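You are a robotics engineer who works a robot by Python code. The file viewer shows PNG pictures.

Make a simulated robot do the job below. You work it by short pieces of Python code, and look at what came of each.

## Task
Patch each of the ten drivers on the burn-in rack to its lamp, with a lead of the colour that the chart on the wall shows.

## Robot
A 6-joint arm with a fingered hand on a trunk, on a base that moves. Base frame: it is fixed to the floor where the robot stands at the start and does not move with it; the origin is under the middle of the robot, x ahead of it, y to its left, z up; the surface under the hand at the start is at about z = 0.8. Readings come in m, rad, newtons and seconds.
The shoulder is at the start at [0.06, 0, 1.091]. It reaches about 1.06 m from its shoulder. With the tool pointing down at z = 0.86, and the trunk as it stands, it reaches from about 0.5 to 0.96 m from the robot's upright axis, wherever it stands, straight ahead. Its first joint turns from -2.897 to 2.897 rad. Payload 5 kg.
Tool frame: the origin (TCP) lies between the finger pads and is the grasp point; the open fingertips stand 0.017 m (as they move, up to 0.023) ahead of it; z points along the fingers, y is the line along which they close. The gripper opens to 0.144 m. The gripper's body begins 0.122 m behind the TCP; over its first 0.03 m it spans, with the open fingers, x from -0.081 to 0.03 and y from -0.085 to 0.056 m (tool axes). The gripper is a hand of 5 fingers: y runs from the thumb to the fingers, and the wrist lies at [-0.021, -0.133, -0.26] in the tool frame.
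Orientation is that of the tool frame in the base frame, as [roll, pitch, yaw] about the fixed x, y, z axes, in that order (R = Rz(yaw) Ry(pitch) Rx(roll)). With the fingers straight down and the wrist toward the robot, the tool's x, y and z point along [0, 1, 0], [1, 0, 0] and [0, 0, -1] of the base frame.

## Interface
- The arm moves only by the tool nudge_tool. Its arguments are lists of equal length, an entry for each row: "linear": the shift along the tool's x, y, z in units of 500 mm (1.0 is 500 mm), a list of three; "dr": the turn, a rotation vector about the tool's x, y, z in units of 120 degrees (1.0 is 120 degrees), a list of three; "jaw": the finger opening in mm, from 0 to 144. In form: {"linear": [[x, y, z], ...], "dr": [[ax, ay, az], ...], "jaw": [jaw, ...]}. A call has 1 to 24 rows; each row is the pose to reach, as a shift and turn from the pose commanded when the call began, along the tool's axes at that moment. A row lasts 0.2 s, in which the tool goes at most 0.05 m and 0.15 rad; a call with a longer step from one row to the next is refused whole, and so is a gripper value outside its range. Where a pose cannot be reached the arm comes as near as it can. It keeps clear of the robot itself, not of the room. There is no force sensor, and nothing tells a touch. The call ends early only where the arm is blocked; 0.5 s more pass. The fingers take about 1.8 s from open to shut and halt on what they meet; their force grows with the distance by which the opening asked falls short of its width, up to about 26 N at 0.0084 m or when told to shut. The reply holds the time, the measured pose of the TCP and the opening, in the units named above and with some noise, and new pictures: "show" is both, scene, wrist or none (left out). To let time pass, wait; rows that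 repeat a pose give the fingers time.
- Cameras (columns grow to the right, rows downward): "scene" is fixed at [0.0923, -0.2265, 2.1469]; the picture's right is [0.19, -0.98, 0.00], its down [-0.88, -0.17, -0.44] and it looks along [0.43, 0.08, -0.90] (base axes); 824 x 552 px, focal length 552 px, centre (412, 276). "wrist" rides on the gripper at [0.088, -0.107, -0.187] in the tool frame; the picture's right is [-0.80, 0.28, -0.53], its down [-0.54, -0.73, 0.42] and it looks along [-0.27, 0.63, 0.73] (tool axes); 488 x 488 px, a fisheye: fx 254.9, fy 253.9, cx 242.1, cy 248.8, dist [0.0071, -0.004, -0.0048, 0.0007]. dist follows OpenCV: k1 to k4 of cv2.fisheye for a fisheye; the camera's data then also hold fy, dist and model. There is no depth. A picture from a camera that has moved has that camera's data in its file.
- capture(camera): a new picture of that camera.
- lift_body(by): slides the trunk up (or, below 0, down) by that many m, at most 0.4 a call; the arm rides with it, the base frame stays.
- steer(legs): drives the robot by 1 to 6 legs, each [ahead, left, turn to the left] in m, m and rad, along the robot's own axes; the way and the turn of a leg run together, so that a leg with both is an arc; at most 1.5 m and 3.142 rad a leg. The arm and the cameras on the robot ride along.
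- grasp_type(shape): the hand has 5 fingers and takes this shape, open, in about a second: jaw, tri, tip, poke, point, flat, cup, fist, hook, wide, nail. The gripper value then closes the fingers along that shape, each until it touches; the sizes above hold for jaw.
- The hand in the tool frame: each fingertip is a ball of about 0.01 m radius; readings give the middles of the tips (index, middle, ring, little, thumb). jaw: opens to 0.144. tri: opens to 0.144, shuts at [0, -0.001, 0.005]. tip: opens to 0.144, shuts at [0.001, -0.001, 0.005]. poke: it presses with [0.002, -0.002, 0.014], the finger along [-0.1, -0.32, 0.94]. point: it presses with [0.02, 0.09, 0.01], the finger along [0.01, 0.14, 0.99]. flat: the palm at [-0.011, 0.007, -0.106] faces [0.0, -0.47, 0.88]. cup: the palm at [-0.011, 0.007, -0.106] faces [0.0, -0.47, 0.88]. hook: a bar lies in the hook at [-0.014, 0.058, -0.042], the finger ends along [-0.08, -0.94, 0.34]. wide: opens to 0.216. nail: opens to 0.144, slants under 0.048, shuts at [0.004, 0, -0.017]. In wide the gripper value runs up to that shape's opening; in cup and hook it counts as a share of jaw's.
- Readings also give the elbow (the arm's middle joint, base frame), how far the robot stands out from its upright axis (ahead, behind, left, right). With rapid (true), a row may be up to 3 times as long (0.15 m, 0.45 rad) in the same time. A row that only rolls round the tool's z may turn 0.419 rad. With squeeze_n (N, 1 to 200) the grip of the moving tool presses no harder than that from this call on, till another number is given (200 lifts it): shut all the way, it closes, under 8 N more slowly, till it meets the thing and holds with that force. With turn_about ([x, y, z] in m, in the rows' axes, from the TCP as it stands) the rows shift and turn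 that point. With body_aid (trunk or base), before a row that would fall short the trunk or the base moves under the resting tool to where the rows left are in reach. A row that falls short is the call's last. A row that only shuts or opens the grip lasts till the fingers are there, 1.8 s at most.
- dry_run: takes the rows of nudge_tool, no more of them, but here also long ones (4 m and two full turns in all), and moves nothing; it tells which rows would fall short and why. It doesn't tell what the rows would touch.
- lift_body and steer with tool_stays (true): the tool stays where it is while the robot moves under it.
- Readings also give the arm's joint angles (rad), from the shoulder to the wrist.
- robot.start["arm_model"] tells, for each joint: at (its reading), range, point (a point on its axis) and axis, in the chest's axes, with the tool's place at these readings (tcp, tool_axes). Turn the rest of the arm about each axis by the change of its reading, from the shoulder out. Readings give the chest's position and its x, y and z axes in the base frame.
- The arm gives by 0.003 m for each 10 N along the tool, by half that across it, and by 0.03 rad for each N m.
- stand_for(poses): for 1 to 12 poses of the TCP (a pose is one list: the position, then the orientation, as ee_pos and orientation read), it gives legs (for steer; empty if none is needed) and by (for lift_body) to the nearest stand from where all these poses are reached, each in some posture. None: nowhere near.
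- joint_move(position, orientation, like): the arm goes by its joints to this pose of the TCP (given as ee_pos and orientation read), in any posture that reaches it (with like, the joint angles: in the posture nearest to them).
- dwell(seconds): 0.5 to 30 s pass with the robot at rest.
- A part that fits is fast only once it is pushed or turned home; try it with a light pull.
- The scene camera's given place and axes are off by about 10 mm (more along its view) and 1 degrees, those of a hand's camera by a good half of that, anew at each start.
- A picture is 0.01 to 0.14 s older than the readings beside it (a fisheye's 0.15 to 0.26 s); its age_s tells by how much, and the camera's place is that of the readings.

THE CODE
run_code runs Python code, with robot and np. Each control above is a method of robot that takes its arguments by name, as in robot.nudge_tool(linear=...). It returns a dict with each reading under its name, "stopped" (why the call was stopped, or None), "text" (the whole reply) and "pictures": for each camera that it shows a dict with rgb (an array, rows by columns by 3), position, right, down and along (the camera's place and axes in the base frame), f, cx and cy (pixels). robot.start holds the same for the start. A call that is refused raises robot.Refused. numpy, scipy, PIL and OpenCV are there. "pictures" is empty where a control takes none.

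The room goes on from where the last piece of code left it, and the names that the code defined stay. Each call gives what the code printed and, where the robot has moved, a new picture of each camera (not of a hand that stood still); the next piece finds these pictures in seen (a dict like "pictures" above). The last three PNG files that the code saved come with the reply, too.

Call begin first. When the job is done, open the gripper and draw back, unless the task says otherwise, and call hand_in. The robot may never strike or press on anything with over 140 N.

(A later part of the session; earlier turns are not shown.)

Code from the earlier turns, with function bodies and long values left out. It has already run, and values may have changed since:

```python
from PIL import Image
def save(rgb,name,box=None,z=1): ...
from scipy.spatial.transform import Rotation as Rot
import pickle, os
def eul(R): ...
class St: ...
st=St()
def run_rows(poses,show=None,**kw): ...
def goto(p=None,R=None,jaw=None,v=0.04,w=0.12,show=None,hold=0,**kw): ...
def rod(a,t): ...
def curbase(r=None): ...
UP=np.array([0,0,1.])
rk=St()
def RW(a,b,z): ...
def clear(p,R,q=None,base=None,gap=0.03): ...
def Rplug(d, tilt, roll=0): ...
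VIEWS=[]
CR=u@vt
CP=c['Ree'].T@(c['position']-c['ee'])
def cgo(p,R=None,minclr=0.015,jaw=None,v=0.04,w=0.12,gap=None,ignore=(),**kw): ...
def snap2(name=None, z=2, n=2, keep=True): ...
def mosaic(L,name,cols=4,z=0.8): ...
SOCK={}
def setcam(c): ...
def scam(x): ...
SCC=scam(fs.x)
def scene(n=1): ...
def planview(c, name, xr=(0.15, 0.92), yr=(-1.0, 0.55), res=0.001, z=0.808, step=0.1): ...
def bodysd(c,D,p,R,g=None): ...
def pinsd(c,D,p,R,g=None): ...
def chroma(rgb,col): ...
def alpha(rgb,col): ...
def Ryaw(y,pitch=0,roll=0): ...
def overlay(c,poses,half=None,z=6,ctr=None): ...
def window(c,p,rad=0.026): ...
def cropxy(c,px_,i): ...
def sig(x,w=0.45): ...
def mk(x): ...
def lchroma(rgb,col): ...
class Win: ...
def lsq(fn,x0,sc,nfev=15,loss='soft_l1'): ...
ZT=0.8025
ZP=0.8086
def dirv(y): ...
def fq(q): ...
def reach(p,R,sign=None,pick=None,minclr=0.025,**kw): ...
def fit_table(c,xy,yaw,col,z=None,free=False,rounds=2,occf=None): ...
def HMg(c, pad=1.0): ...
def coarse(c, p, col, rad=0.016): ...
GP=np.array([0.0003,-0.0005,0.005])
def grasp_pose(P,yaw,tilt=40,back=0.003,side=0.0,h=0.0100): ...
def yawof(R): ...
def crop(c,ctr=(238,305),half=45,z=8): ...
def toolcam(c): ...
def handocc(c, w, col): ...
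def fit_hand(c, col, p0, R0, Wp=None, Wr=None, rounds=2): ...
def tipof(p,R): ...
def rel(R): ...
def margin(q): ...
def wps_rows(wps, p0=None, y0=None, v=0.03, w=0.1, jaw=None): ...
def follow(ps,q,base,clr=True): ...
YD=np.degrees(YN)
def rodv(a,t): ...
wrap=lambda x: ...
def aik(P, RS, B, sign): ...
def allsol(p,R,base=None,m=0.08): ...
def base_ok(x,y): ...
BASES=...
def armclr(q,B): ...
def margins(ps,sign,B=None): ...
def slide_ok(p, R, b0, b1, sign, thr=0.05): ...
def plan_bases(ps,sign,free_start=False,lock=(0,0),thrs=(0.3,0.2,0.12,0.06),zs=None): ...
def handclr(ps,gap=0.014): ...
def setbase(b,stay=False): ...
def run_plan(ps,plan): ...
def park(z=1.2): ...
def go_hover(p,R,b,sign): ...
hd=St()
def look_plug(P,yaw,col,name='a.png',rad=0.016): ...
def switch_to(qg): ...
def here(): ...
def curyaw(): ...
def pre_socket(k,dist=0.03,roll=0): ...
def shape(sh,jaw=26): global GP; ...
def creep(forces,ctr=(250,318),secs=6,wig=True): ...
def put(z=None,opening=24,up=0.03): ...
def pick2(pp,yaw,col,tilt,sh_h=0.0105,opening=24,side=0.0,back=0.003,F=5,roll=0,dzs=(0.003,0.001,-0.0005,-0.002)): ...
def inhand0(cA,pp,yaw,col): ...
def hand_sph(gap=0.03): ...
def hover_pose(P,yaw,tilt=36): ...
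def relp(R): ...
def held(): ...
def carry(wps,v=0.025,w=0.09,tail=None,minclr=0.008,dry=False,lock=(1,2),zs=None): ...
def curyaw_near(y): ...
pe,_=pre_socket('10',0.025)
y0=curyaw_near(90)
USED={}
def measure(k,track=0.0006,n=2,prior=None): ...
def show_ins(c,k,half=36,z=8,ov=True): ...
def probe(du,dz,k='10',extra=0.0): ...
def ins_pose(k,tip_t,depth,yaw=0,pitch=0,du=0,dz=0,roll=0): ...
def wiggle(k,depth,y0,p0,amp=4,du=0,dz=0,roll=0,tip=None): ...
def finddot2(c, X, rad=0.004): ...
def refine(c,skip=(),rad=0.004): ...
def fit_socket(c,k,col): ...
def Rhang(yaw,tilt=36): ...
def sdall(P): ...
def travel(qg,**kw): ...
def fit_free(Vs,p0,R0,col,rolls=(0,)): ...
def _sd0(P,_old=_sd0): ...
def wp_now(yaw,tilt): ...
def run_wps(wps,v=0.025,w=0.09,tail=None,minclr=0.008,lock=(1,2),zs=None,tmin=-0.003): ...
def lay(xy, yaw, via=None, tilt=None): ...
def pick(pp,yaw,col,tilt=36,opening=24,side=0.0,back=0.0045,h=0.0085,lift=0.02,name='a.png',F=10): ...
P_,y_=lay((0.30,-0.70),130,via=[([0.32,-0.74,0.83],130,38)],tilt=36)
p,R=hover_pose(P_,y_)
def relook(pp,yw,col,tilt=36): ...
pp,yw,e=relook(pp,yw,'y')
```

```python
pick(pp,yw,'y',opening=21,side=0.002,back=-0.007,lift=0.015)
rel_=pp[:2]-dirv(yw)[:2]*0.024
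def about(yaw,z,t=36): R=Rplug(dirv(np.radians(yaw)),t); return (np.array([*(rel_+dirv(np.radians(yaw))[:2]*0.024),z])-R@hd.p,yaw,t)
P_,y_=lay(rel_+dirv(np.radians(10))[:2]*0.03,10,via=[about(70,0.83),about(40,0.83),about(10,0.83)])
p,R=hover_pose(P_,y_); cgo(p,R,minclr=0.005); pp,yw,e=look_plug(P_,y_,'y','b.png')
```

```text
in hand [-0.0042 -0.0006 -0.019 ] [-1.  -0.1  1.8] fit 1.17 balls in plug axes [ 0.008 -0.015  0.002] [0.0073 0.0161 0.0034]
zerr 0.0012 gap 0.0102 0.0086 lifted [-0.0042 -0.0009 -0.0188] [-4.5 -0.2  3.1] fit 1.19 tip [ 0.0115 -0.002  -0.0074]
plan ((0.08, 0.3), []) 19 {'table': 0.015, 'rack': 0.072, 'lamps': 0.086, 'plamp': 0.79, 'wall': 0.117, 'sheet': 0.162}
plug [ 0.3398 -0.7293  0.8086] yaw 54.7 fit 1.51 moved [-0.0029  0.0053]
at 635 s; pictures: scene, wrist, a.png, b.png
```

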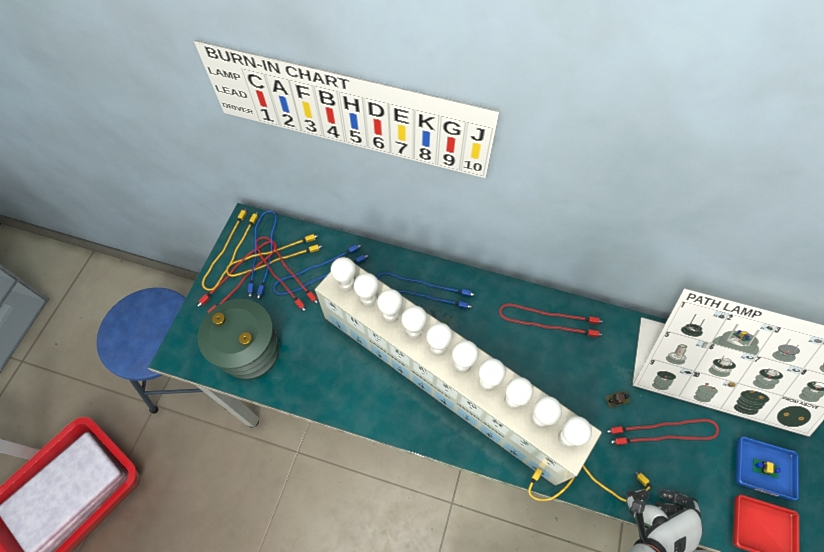

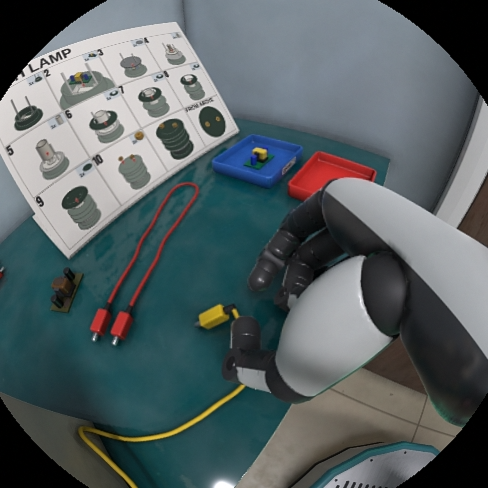

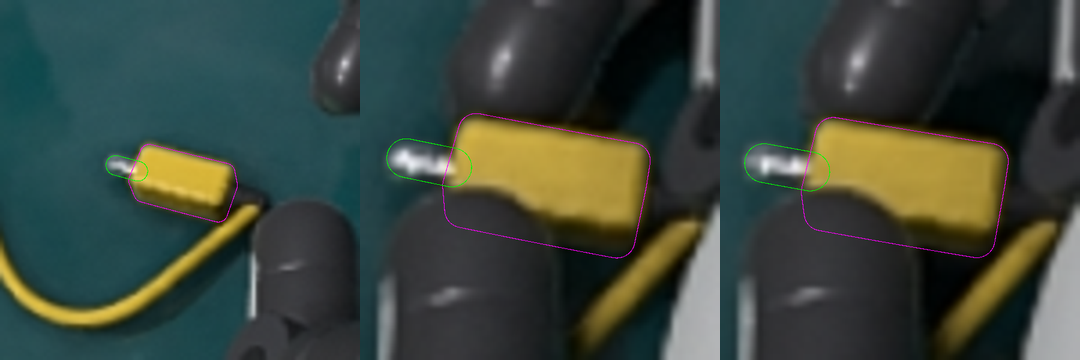

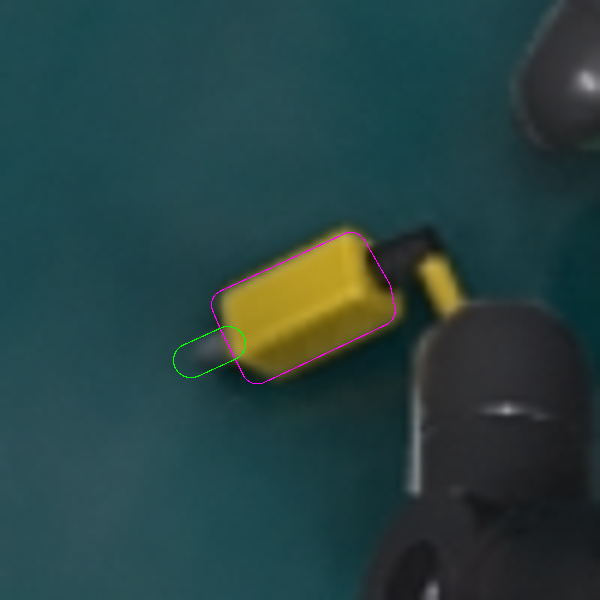

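```python
Vs=[VIEWS[-1]]
for y_ in (90,55):
    p,R=hover_pose(pp,np.radians(y_)); cgo(st.p+UP*0.02); cgo(p+UP*0.02,R,minclr=0.005); goto(p); Vs.append(snap2())
e,pf,Rf,dv=fit_free(Vs,pp,Ryaw(yw),'y',rolls=(0,20,-20)); print(e,pf,np.degrees(eul(Rf)),dv)
mosaic([overlay(c,[(pf+d,Rf)],half=45,z=5) for c,d in zip(Vs,dv)],'a.png',cols=3,z=1)
```

```text
1.1962711664292274 [ 0.3401 -0.7298  0.8084] [ 2.3634 24.4283 42.5129] [[-0.001  -0.0004  0.0004]
 [ 0.0001  0.0013 -0.0003]
 [ 0.0003 -0.0002 -0.    ]]
at 645 s; pictures: scene, wrist, a.png
```

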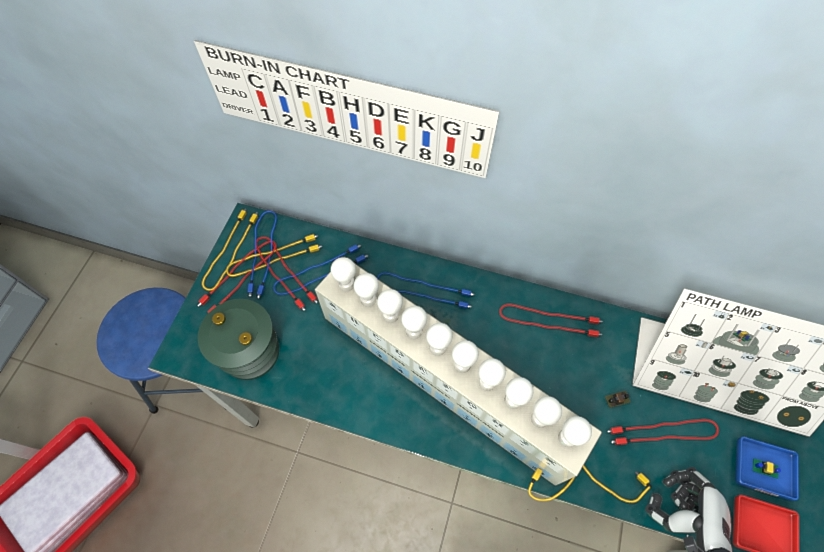

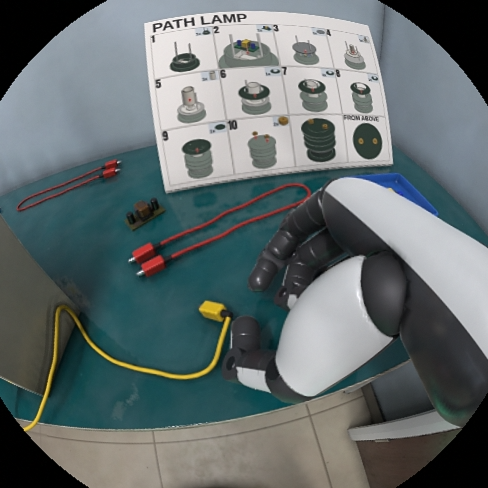

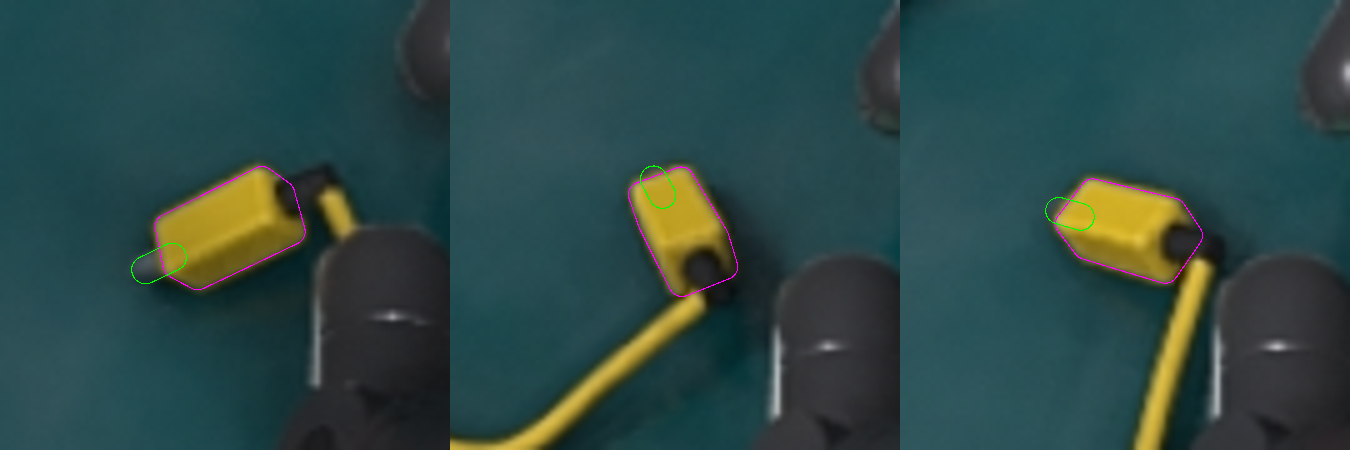

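```python
def curyaw_near(y):
    c=curyaw(); return c+360*np.round((y-c)/360)
def efftilt(): d=hd.R[:,0]; return float(np.degrees(np.arctan2(d[2],d[0])))
def pick_free(pf,Rf,col,tilt=36,opening=24,side=0.0,back=0.004,h=None,lift=0.02,name='a.png',F=10):
    yaw=yawof(Rf); R=Rplug(dirv(yaw),tilt); g=pf-Rf[:,0]*back+Rf[:,2]*0.001+R[:,1]*side; g[2]=max(g[2],ZT+0.0088) if h is None else ZT+h
    p=g-R@GP; hd.col=col; hd.pg=p.copy()
    cgo(p+UP*0.025,R,jaw=opening,v=0.02,minclr=0.003,ignore=('table',)); goto(p+UP*0.006,v=0.008); goto(p,v=0.003,hold=1); e0=st.err.copy(); c0=snap2(n=1)
    r=goto(jaw=0,hold=1,squeeze_n=5); cA=snap2(n=1)
    p0=cA['Ree'].T@(pf-cA['ee']); R0=cA['Ree'].T@Rf; upt=cA['Ree'].T@UP; p0[1]=cA['tips'][[0,4],1].mean()-0.001
    ph,Rh,e=fit_hand(cA,col,p0,R0,np.array([R0[:,0]/0.003,R0[:,1]/0.0015,upt/0.0006]),np.array([1/0.1,1/0.05,1/0.1]))
    print('closed',ph,np.degrees(Rot.from_matrix(R0.T@Rh).as_rotvec()).round(1),'fit %.2f'%e,'balls',Rh.T@(cA['tips'][0]-ph),Rh.T@(cA['tips'][4]-ph))
    goto(p+UP*0.006,v=0.003); goto(p+UP*lift,v=0.008); goto(jaw=0,hold=3,squeeze_n=F); c=snap2(); held()
    hd.p,hd.R,e2=fit_hand(c,col,ph,Rh,np.eye(3)/0.0006,np.array([1/0.05,1/0.05,1/0.1])); hd.tilt=efftilt()
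    print('zerr %.4f'%e0[2],'gap',cA['gap'],c['gap'],'lifted',hd.p,'lean %.1f'%hd.tilt,relp(hd.R),'fit %.2f'%e2,'tip',tipof(hd.p,hd.R))
    hd.ims=[crop(c0,(245,305),half=30,z=10),overlay(toolcam(cA),[(ph,Rh)],half=30,z=10),overlay(toolcam(c),[(hd.p,hd.R)],half=30,z=10)]
    if name: mosaic(hd.ims,name,cols=3,z=0.7)
pick_free(pf+dv[2]*0.5,Rf,'y')
```

```text
closed [ 0.0037 -0.0001 -0.0127] [-2.6  1.7  2.7] fit 0.54 balls [-0.0036 -0.0127  0.0017] [-0.0042  0.0181  0.0028]
zerr 0.0013 gap 0.0089 0.0067 lifted [ 0.0039 -0.0006 -0.0125] lean 62.2 [-1.  -0.   2.7] fit 0.56 tip [ 0.0129 -0.0015  0.0046]
at 654 s; pictures: scene, wrist, a.png
```

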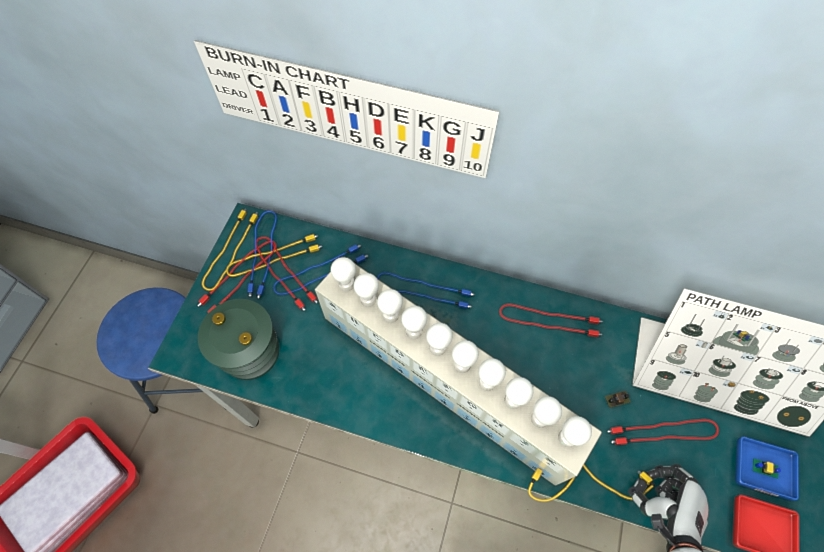

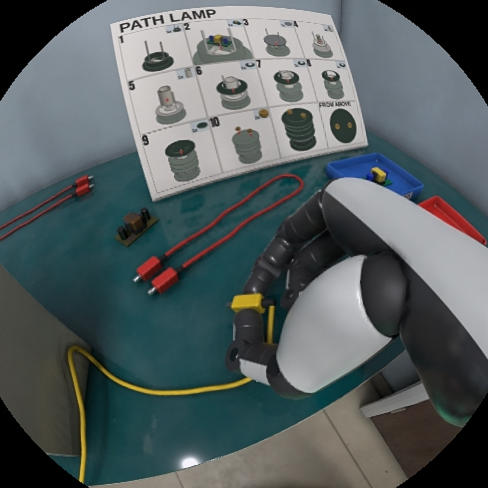

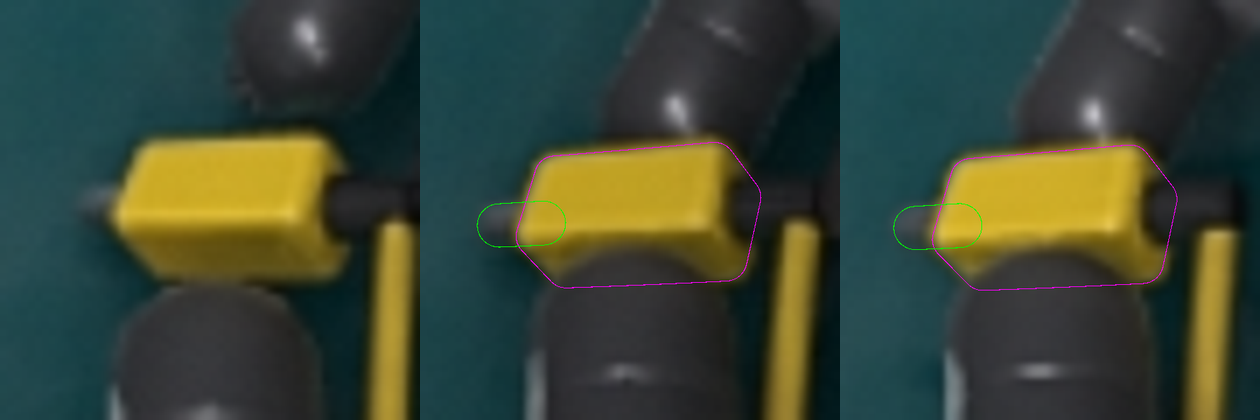

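```python
def refit_y(col,c=None,pitch_sd=0.15):
    c=c or snap2(); ym=c['tips'][[0,4],1].mean()-0.001; v=(hd.p-CP); p0=hd.p+v*(ym-hd.p[1])/v[1]
    hd.p,hd.R,e=fit_hand(c,col,p0,hd.R,np.diag([1/0.005,1/0.0002,1/0.005]),np.array([1/0.1,1/pitch_sd,1/0.1])); hd.tilt=efftilt()
    print('refit',hd.p,'lean %.1f'%hd.tilt,relp(hd.R),'fit %.2f'%e,'balls',hd.R.T@(c['tips'][0]-hd.p),hd.R.T@(c['tips'][4]-hd.p)); return c
c=refit_y('y'); Image.fromarray(overlay(toolcam(c),[(hd.p,hd.R)],half=30,z=10)).save('a.png')
pe,_=pre_socket('J',0.025); y0=curyaw_near(40)
run_wps([wp_now(y0,36),(st.p+[0,0,0.06],y0,40),([0.25,-0.66,0.93],y0,50),([0.21,-0.54,0.94],10,hd.tilt),(pe-rk.n*0.03,YD,hd.tilt),(pe,YD,hd.tilt)],tail=[pe+rk.n*0.04])
```

```text
refit [ 0.0057 -0.0029 -0.0165] lean 63.8 [-0.1 -0.   1.5] fit 0.58 balls [ 0.0006 -0.0153 -0.0018] [-0.0016  0.0135 -0.0016]
plan ((2.0, 0.2), [(3, array([-0.45, -0.25,  0.  ,  1.09]))]) 27 {'table': 0.037, 'rack': 0.04, 'lamps': 0.066, 'plamp': 0.403, 'wall': 0.209, 'sheet': 0.17}
  tool moved by [-0.0002  0.0002 -0.0001] base [-0.4473 -0.249  -0.0017  1.0907]
at 668 s; pictures: scene, wrist, a.png
```

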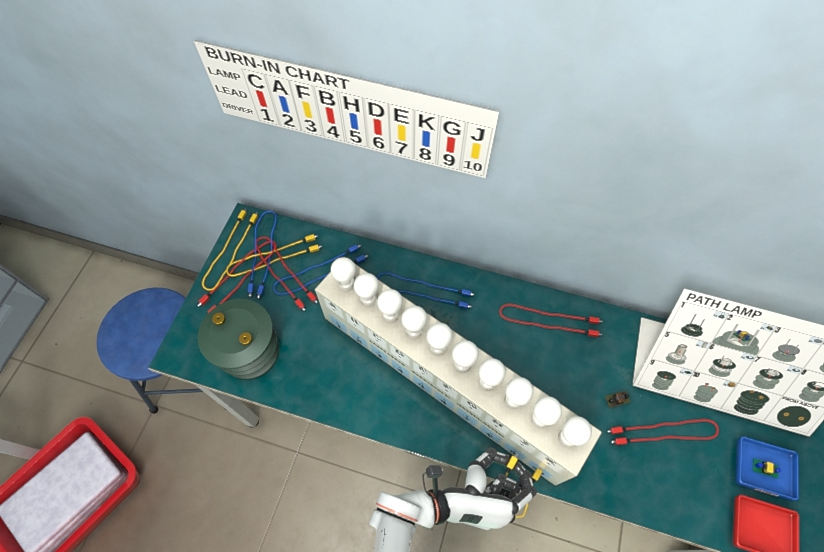

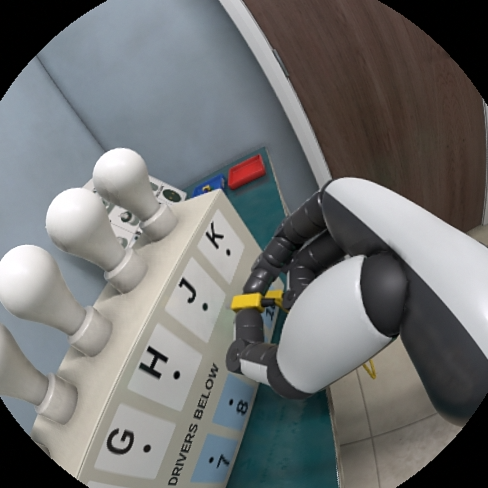

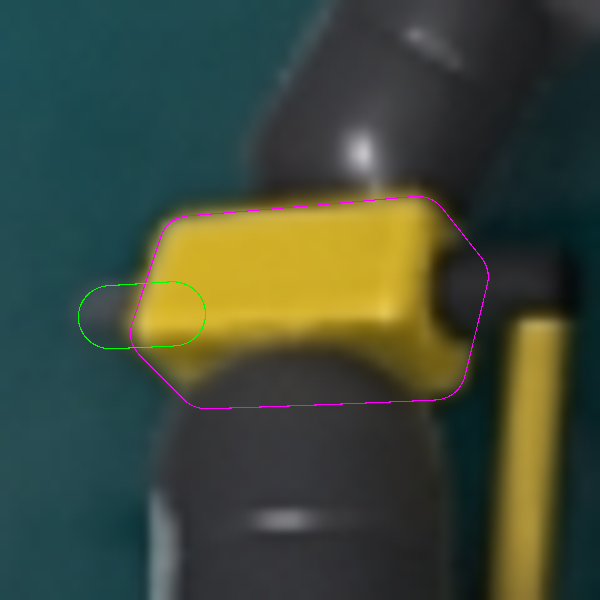

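```python
def measure(k,track=0.0008,n=1,prior=None,quiet=False):
    c=refine(snap2(n=n,keep=False)); p0,R0=(hd.p,hd.R) if prior is None else prior
    v=(p0-CP)/np.linalg.norm(p0-CP); a=R0[:,0]; y=R0[:,1]; z=R0[:,2]
    Wp=np.array([a/(track*2),y/track,z/0.0003])
    p,R,e=fit_hand(c,hd.col,p0,R0,Wp,np.array([1/0.05,1/0.015,1/0.08]),rounds=2)
    T=c['ee']+c['Ree']@tipof(p,R); d=c['Ree']@R[:,0]; off=np.array([(T-SOCK[k])@rk.u,(T-SOCK[k])@rk.n,(T-SOCK[k])[2]])
    ang=np.degrees([np.arctan2(d@rk.u,d@rk.n),np.arcsin(d[2])]); c['lag']=-(c['raw'][0]-st.p)@rk.n; c['ang']=ang; c['fit']=e
    if not quiet: print('%s pin(u,n,z)'%k,(off*1000).round(1),'yaw,pitch',ang.round(1),'slip %.1f'%(1000*(p-hd.p)@a),'fit %.2f'%e,'dots',len(c['ndots']) if isinstance(c['ndots'],list) else 0,'lag %.1f'%(1000*c['lag']))
    c['plug']=(p,R); c['off']=off; return c
J_=St()
def cmd(depth,yaw=0,pitch=0,du=0,dz=0):
    R=rod(UP,-np.radians(J_.yaw+yaw))@rod(rk.u,np.radians(pitch))@Rplug(rk.n,hd.tilt,J_.roll)
    return SOCK[J_.k]+rk.n*(depth+J_.o[1])+rk.u*(du+J_.o[0])+UP*(dz+J_.o[2])-R@J_.tip,R
def align(k,roll=0):
    J_.k=k; J_.roll=roll; J_.yaw=0; J_.o=np.zeros(3); J_.ims=[]
    goto(jaw=0,hold=3,squeeze_n=200); c=measure(k,n=2); held(); hd.p,hd.R=c['plug']; J_.tip=tipof(hd.p,hd.R); J_.ims.append(show_ins(c,k,half=30,z=6))
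    J_.yaw=float(np.clip(-c['ang'][0]*0.8+1.0,-6,8))
    for d in (-0.012,-0.0065):
        goto(*cmd(d),v=0.006,w=0.05,hold=1); c=measure(k); t=c['ee']+c['Ree']@J_.tip-SOCK[k]; e=np.array([t@rk.u,t@rk.n-d,t[2]]); J_.o-=0.6*e
    J_.ims.append(show_ins(c,k,half=30,z=6)); J_.c=c; return c
def find_mouth(tries=((0,0),(0,-0.002),(0,0.002),(0,-0.004),(0,0.004))):
    for du,dz in tries:
        goto(*cmd(-0.006,du=du,dz=dz),v=0.003,hold=1); goto(*cmd(0.001,du=du,dz=dz),v=0.002,hold=2); print((du,dz),end=' '); c=measure(J_.k)
        if c['off'][1]>-0.0019:
            J_.o+=[du,0,dz]; J_.depth=0.001; J_.c=c; J_.ims.append(show_ins(c,J_.k,half=30,z=6,ov=False)); return True
        goto(*cmd(-0.006,du=du,dz=dz),v=0.003)
    return False
def rock(depth,amp):
    ps=[(*cmd(depth),0)]+[(*cmd(depth,amp*np.sin(t),amp*np.cos(t)),0) for t in np.linspace(0,2*np.pi,11)]+[(*cmd(depth),0)]*2; run_rows(ps)
def push_home(maxn=16,lagt=0.0042,amp=5):
    hist=[]; c=J_.c
    for i in range(maxn):
        n=c['off'][1]; slip=-(c['plug'][0]-hd.p)@hd.R[:,0]
        want=n+max(slip,0)+lagt+0.0008; J_.depth=float(np.clip(want,J_.depth-0.001,J_.depth+(0.003 if i==0 else 0.0016)))
        rock(J_.depth,amp if n<0.0052 else 3); held(); pr=(hd.p+hd.R[:,0]*((c['plug'][0]-hd.p)@hd.R[:,0]),hd.R); print('  d %.1f'%(J_.depth*1e3),end=' '); c=measure(J_.k,prior=pr); hist.append(c['off'][1]); J_.c=c
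        if np.abs(c['off'][[0,2]]).max()>0.004 or c['fit']>2.5: print('odd'); break
        if len(hist)>=3 and hist[-1]>0.0054 and hist[-1]-hist[-3]<0.00045: J_.ims.append(show_ins(c,J_.k,half=30,z=6,ov=False)); return True
        if len(hist)>=5 and hist[-1]-hist[-5]<0.0005: print('stalled'); break
    J_.ims.append(show_ins(c,J_.k,half=30,z=6,ov=False)); return False
def unload(pull=0.0):
    c=J_.c; d=J_.depth-max(c['lag'],0)*1.2-0.0005
    if pull:
        goto(*cmd(d-pull),v=0.002,hold=2); print('pull',end=' '); pr=(hd.p+hd.R[:,0]*((c['plug'][0]-hd.p)@hd.R[:,0]),hd.R); J_.pulled=measure(J_.k,prior=pr); goto(*cmd(J_.depth),v=0.002); rock(J_.depth,1.5)
    goto(*cmd(d),v=0.002,hold=1)
def release(opening=22,up=0.025,back=0.05):
    goto(jaw=opening,hold=2); w=rod(rk.n,np.radians(J_.roll))@UP
    goto(st.p-rk.n*0.008+w*up,v=0.005); goto(st.p-rk.n*back+UP*0.005,v=0.015); USED[J_.k]=hd.col
    c=refine(snap2()); ps_,g_=fit_socket(c,J_.k,hd.col); J_.ims.append(overlay(c,[ps_],half=30,z=6)); return g_
align('J'); ok=find_mouth()
if ok: ok=push_home(); print(ok)
mosaic(J_.ims,'a.png',cols=4,z=1)
```

```text
J pin(u,n,z) [  1.3 -25.6   0.2] yaw,pitch [-4.6  0.5] slip 0.5 fit 0.73 dots 6 lag 1.0
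J pin(u,n,z) [  1.6 -12.3  -0.8] yaw,pitch [0.9 0.6] slip 0.2 fit 0.52 dots 5 lag 0.4
J pin(u,n,z) [ 0.5 -6.5  0.5] yaw,pitch [0.8 0.8] slip 0.1 fit 0.53 dots 5 lag -0.2
(0, 0) J pin(u,n,z) [-0.4 -0.6  0.5] yaw,pitch [0.5 1.3] slip -1.0 fit 0.61 dots 3 lag 0.3
  d 4.0 J pin(u,n,z) [-0.   1.6  0.2] yaw,pitch [1.4 1.5] slip -1.2 fit 0.59 dots 3 lag 1.6
  d 5.6 J pin(u,n,z) [ 0.3  2.6 -0.2] yaw,pitch [1.4 2.3] slip -1.3 fit 0.62 dots 3 lag 2.6
  d 7.2 J pin(u,n,z) [ 0.5  4.3 -0.1] yaw,pitch [1.6 1.5] slip -1.3 fit 0.58 dots 3 lag 2.0
  d 8.8 J pin(u,n,z) [ 0.6  5.9 -0.1] yaw,pitch [1.9 1.9] slip -1.4 fit 0.65 dots 3 lag 1.0
  d 10.4 J pin(u,n,z) [0.3 6.4 0.1] yaw,pitch [0.9 1.2] slip -1.6 fit 0.68 dots 3 lag 2.0
  d 12.0 J pin(u,n,z) [0.5 6.6 0.1] yaw,pitch [0.9 2.1] slip -2.0 fit 0.69 dots 3 lag 3.5
  d 13.6 J pin(u,n,z) [0.4 6.5 0.2] yaw,pitch [0.5 2.6] slip -2.5 fit 0.73 dots 3 lag 4.6
True
at 702 s; pictures: scene, wrist, a.png
```

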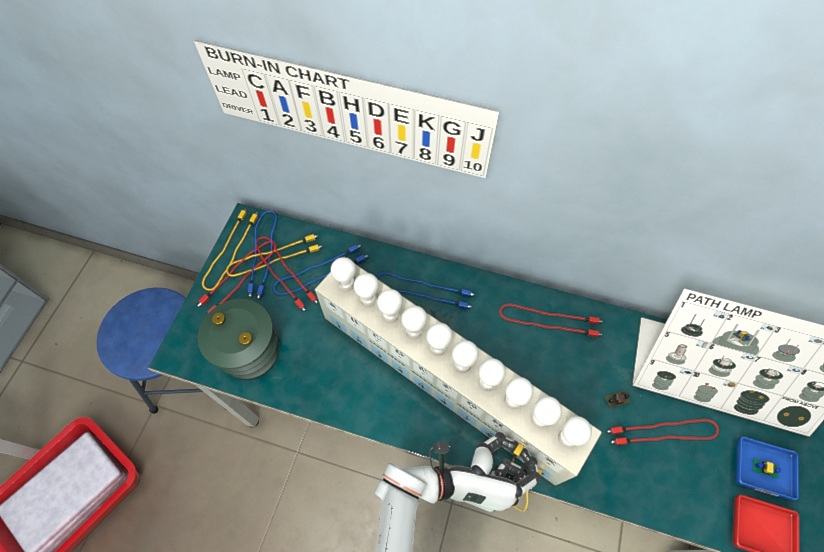

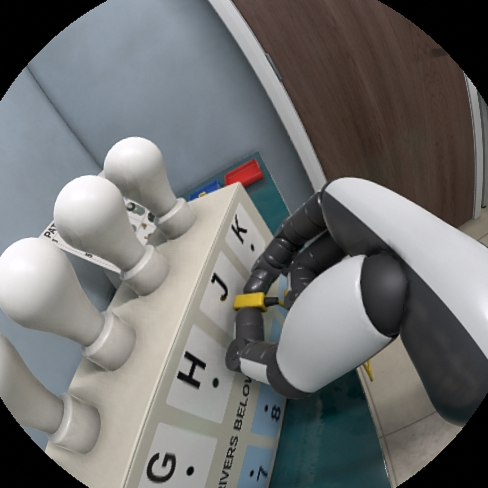

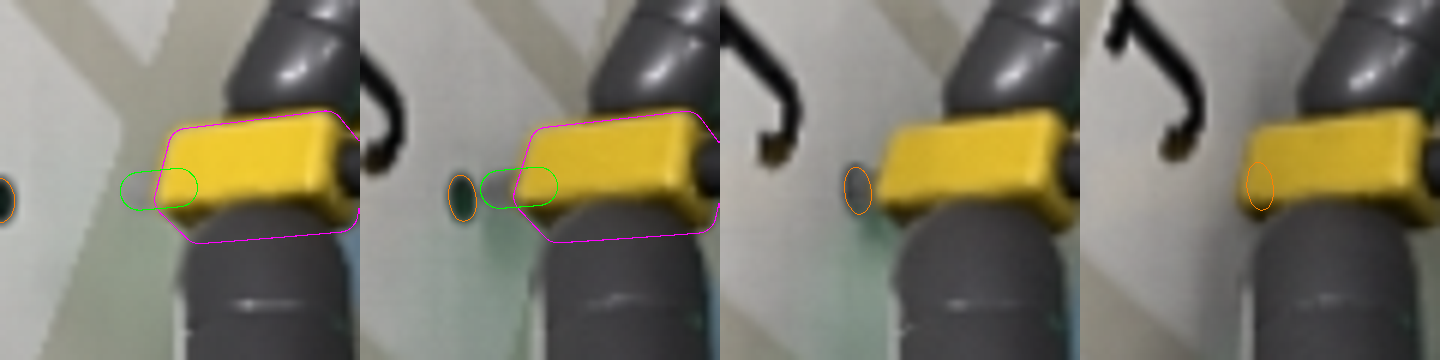

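```python
unload(pull=0.003); g=release(); cgo(st.p-rk.n*0.03+UP*0.06); Image.fromarray(J_.ims[-1]).save('a.png')
```

```text
pull J pin(u,n,z) [-0.1  6.3  0.4] yaw,pitch [-0.4  1.8] slip -0.9 fit 0.72 dots 3 lag -3.2
J gap to face 0.4 mm roll,pitch,yaw [-2.5  0.9 -1.7] fit 0.80 dots ['G', '7', 'H', '8', 'K']
at 716 s; pictures: scene, wrist, a.png
```

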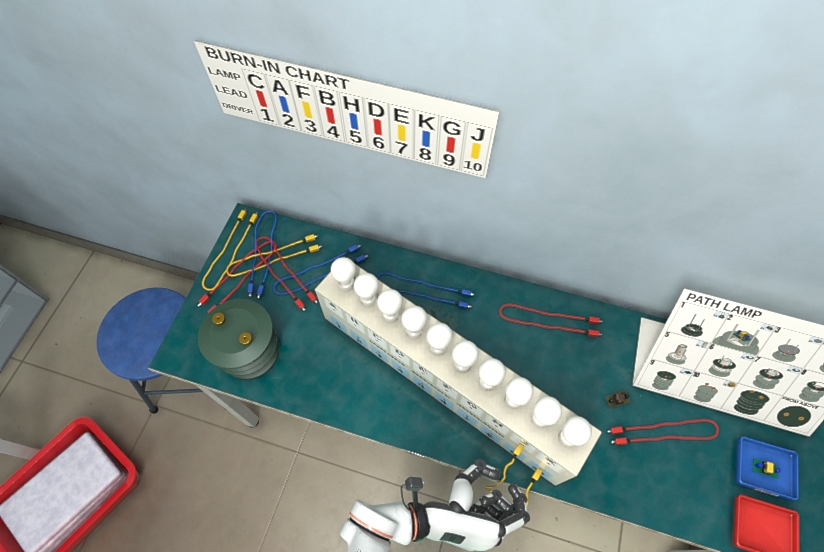

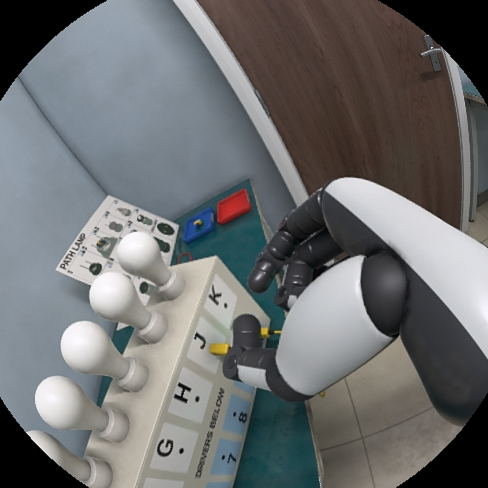

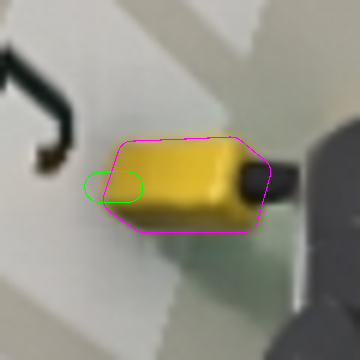

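```python
def save_state():
    pickle.dump(dict(SOCK=SOCK,CP=CP,CR=CR,USED=USED,SCC=SCC),open('state.pkl','wb'))
save_state()
reach(RW(-0.10,-0.17,1.0),Rplug(rk.n,45),-1); c=snap2('a.png',z=2); S=scene(2); save(S['rgb'],'b.png',(440,400,660,552),5)
```

```text
at 719 s; pictures: scene, wrist, a.png, b.png
```

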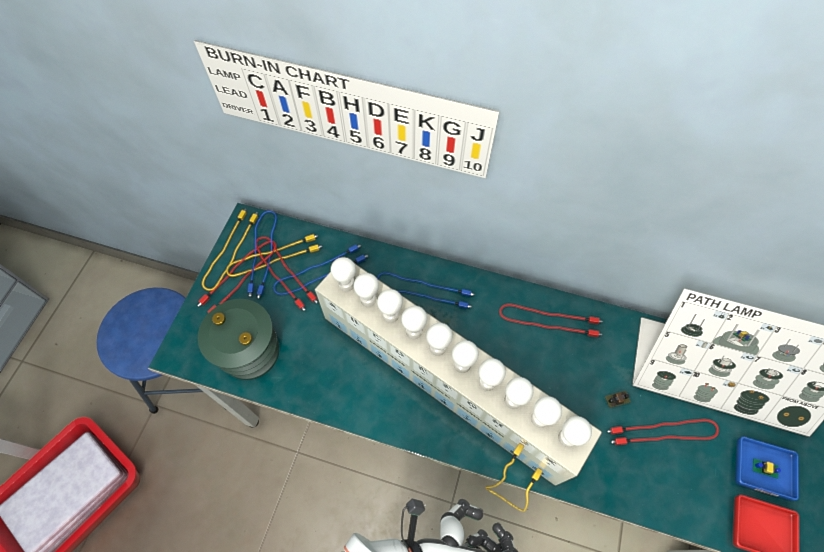

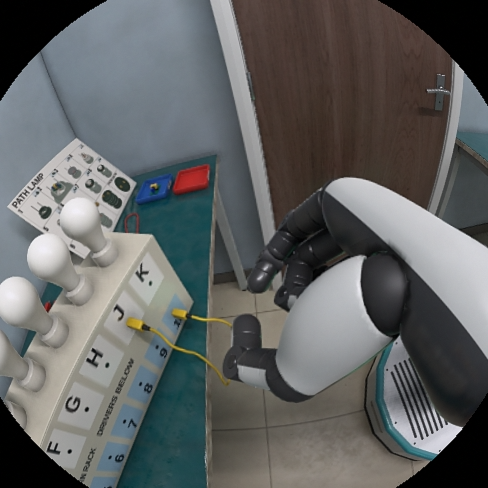

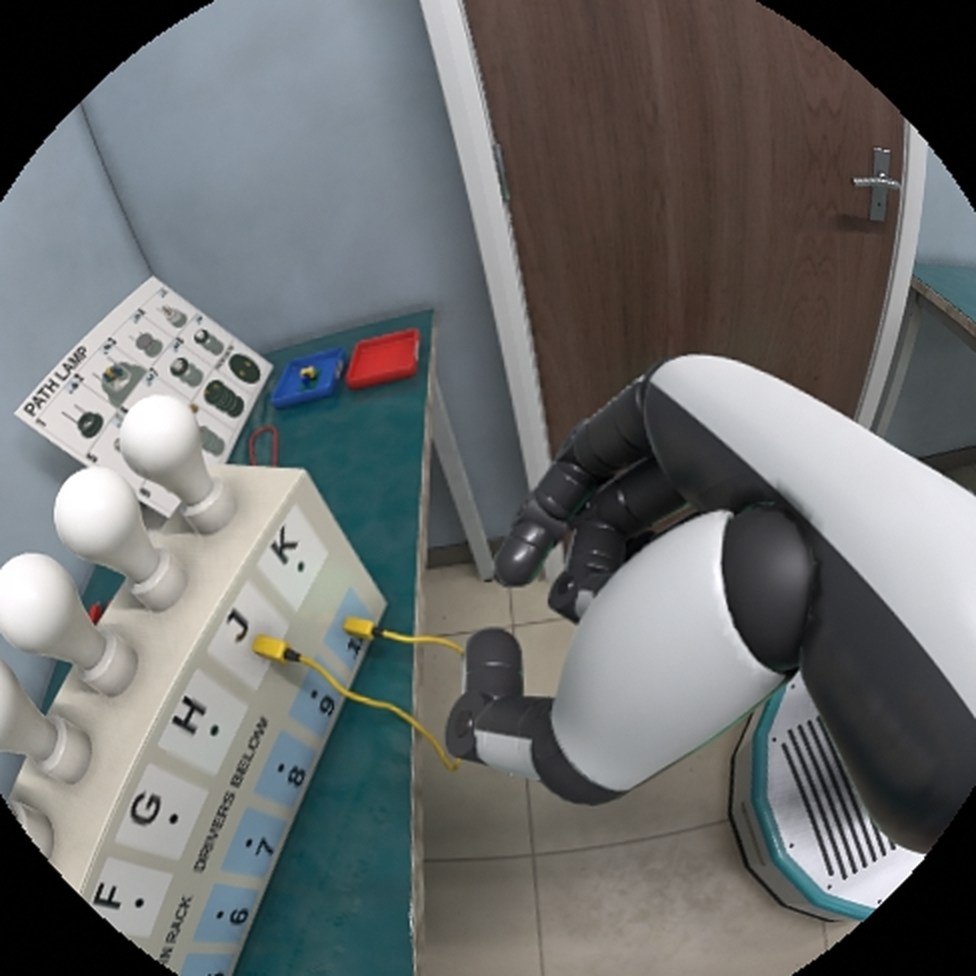

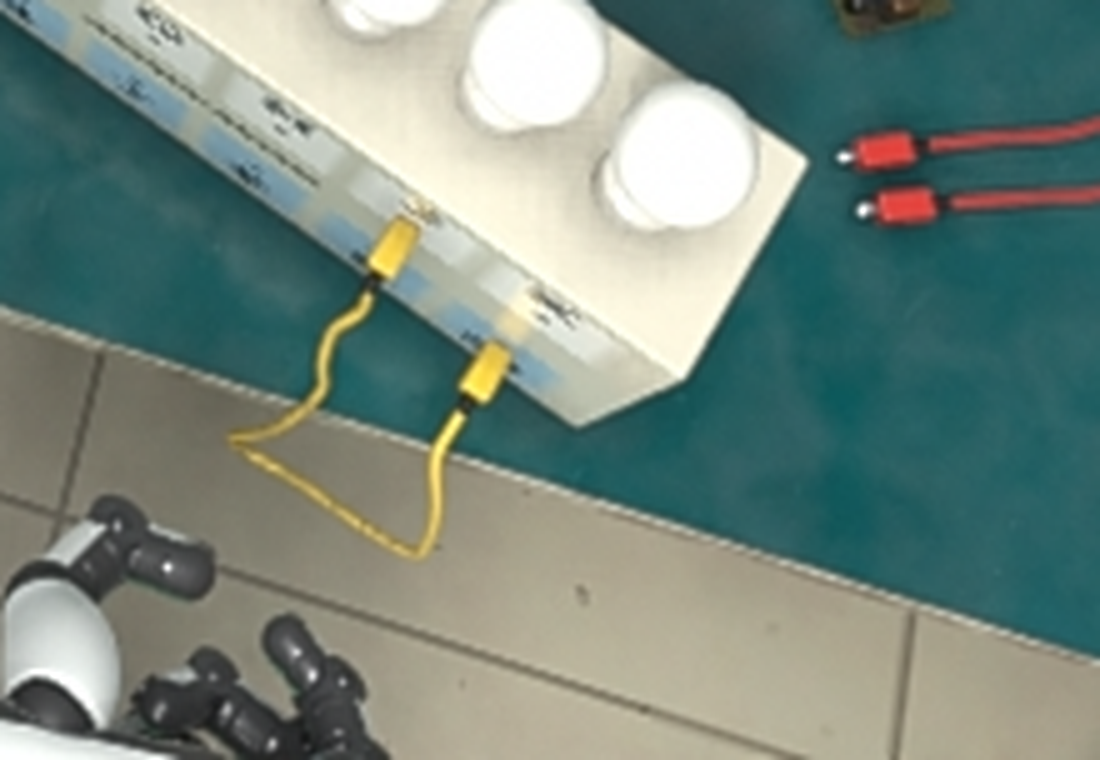

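```python
park(1.2); r=robot.grasp_type(shape='poke'); st.last=r; st.jaw=144; st.shape='poke'; print(r['fingertips'],r['finger_gap'])
FD=np.array([-0.1,-0.32,0.94]); FD/=np.linalg.norm(FD); PK=np.array(r['fingertips'][0])
def Rpoke(yaw):
    R=Rplug(dirv(np.radians(yaw)),0); a=R@FD; ax=np.cross(a,-UP); return rod(ax/np.linalg.norm(ax),np.arccos(a@-UP))@R
_hs=hand_sph
def hand_sph(gap=0.03):
    H=_hs(0.0 if st.shape=='poke' else gap)
    if st.shape=='poke': H=np.vstack([H[[1,2,3,5,6,7]],H[9:],[[0.002,0.0,0.004,0.009],[0.005,0.01,-0.025,0.011],[0,-0.035,-0.05,0.02]]])
    if st.shape=='tip': H=np.vstack([H,[[0,gap/2+0.01,0.005,0.009],[0,-gap/2-0.01,0.004,0.01]]])
    return H
S=scene(3); planview(S,'a.png',(0.25,0.6),(-0.95,-0.5),0.0005,step=0.05)
for y_ in range(0,360,30):
    R=Rpoke(y_); p=np.array([0.425,-0.675,ZT+0.011])-R@PK; q,m=aik(p,R,BASES,-1); k=m.argmax(); print(y_,min([t for t in clear(p,R).items() if t[0]!='table'],key=lambda t:t[1]),BASES[k],m[k].round(2),aik(p,R,np.array([-0.25,-0.45,0,1.09]),-1)[1])
```

```text
[[0.003, 0.0027, 0.0057], [-0.0128, -0.0054, -0.0642], [-0.0359, -0.0097, -0.0699], [-0.0541, -0.0119, -0.0819], [0.0151, -0.0011, -0.0517]] 0.0002
0 ('lamps', -0.082) [-0.25 -0.3   0.    1.16] 0.89 [0.6135]
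30 ('lamps', -0.047) [-0.35 -0.55  0.    1.  ] 0.79 [0.5505]
60 ('rack', -0.033) [0.   0.05 0.   1.  ] 0.73 [0.4391]
90 ('rack', 0.056) [-0.05 -0.15  0.    1.  ] 1.04 [0.5783]
120 ('sheet', 0.065) [-0.2  -0.35  0.    1.  ] 1.11 [0.9782]
150 ('sheet', 0.043) [-0.15 -0.45  0.    1.  ] 1.1 [0.6746]
180 ('sheet', -0.002) [-0.1  -0.55  0.    1.09] 1.01 [-1.]
210 ('sheet', -0.096) [-0.05 -0.55  0.    1.16] 0.8 [-1.]
240 ('sheet', -0.056) [-0.05 -0.55  0.    1.16] 0.61 [-1.]
270 ('sheet', -0.028) [-0.1  -0.55  0.    1.09] 0.41 [-1.]
300 ('rack', 0.003) [-0.2 -0.5  0.   1. ] 0.21 [-1.]
330 ('rack', -0.019) [ 0.   -0.05  0.    1.16] 0.84 [0.0105]
at 722 s; pictures: scene, wrist, a.png
```

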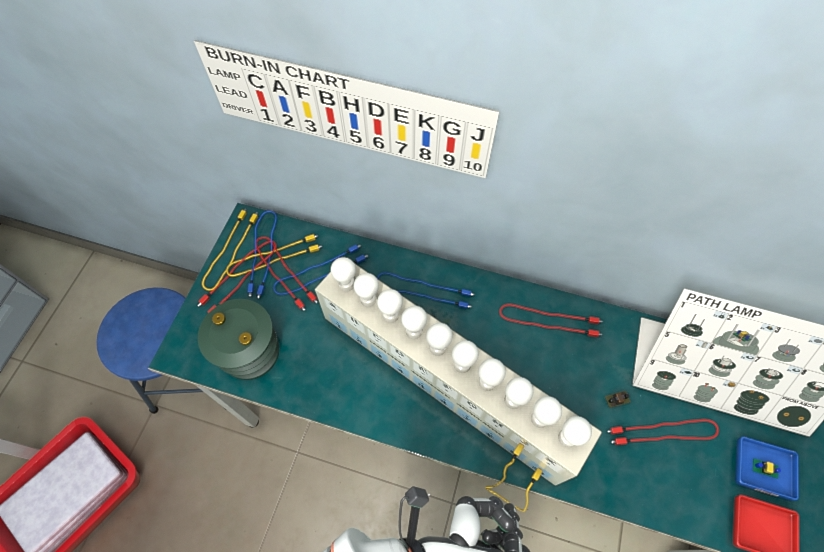

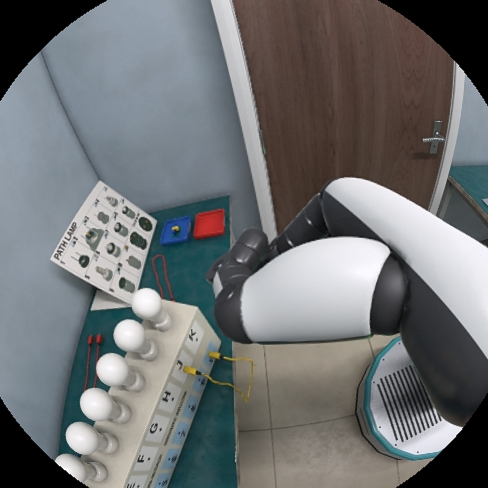

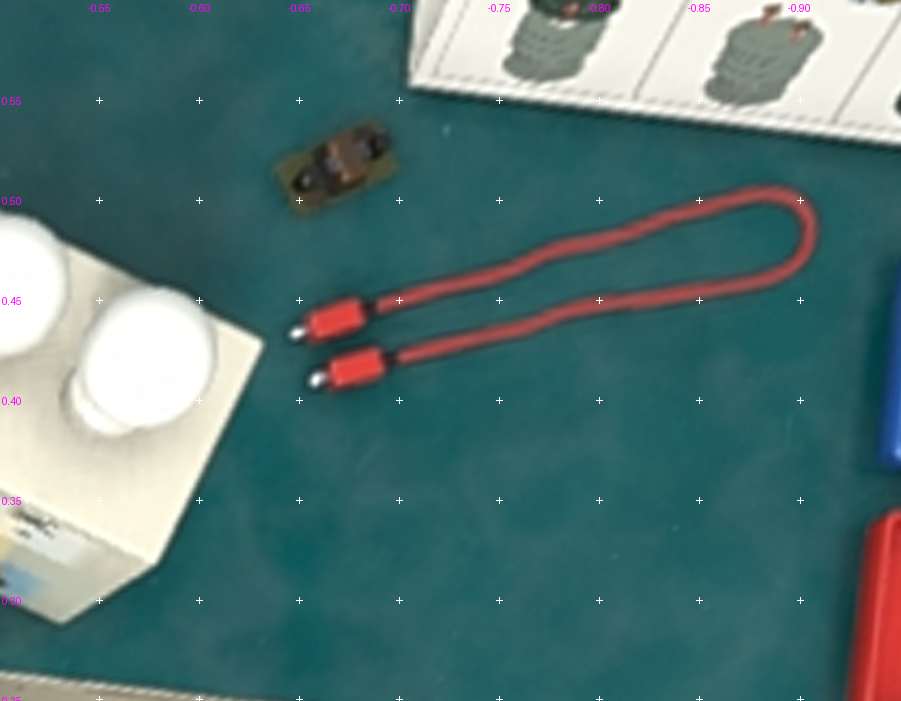

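```python
def part(PA,PB,yawA,col,hy,dist=0.06,b=None,dirn=None,along=-0.002,run=True):
    # push plug A away from plug B with one fingertip
    R=Rpoke(hy); mid=np.array([*(np.array(PA)[:2]+np.array(PB)[:2])/2,ZT]); p=mid+UP*0.05-R@PK-R[:,0]*0.035
    if b is None:
        B=np.vstack([curbase(),BASES]); m=np.min([np.where(armclr(q,B)>0.04,m,-1) for q,m in (aik(p,R,B,-1),aik(p-UP*0.04,R,B,-1))],0); cost=np.linalg.norm(B[:,:2]-B[0,:2],axis=1)+0.2*(np.abs(B[:,3]-B[0,3])>0.02)+100*(m<0.35); b=B[cost.argmin()]
    go_hover(p,R,b,-1); c=snap2()
    A,RA,eA=fit_table(c,coarse(c,PA,col,0.012),yawA,col); B,RB,eB=fit_table(c,coarse(c,PB,col,0.012),yawA,col)
    print(A,np.degrees(yawof(RA)),eA,B,np.degrees(yawof(RB)),eB); Image.fromarray(overlay(c,[(A,RA),(B,RB)],half=50,z=6)).save('b.png')
    assert np.linalg.norm(A[:2]-PA[:2])<0.01 and np.linalg.norm(B[:2]-PB[:2])<0.01 and max(eA,eB)<1.6
    s_=RA[:,1]*np.sign(RA[:,1]@(A-B)); sp=(A-B)@s_; g=A-s_*min(sp/2,0.0175)+RA[:,0]*along
    h=0.0105 if sp>0.034 else 0.0098+np.sqrt(max(0.0115**2-(sp/2-0.00425)**2,0))
    dv=s_ if dirn is None else dirn; P=lambda x,z:np.array([x[0],x[1],ZT+z])-R@PK
    way=[P(g,0.03),P(g,h+0.001),P(g+s_*0.005,0.0112),P(g+s_*0.005+dv*dist,0.0112)]
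    print('spacing %.4f'%sp,[min((v,k) for k,v in clear(w,R).items() if k!='table') for w in way[1:]])
    if not run: return
    cgo(way[0],minclr=0.004,ignore=('table',)); goto(way[1],v=0.005,hold=1); goto(way[2],v=0.002); print(st.err); cgo(way[3],v=0.006,minclr=0.004,ignore=('table',)); print(st.err)
    goto(st.p-dv*0.004,v=0.004); goto(st.p+UP*0.05,v=0.015)
part(np.array([0.4165,-0.679]),np.array([0.4405,-0.668]),np.radians(103),'r',120,b=np.array([-0.25,-0.45,0,1.09]))
cgo(st.p+UP*0.08+[0,-0.03,0]); shape('nail',26); S=scene(2); planview(S,'a.png',(0.2,0.6),(-0.95,-0.5),0.0006,step=0.05)
```

```text
[ 0.4159 -0.6792  0.8086] 105.57899015017834 0.620634096726785 [ 0.4399 -0.6691  0.8086] 108.64267695831414 0.768019007961922
spacing 0.0259 [(0.061, 'sheet'), (0.066, 'sheet'), (0.091, 'rack')]
[ 0.0022 -0.0008  0.0054]
[-0.0004 -0.0021  0.0023]
at 747 s; pictures: scene, wrist, b.png, a.png
```

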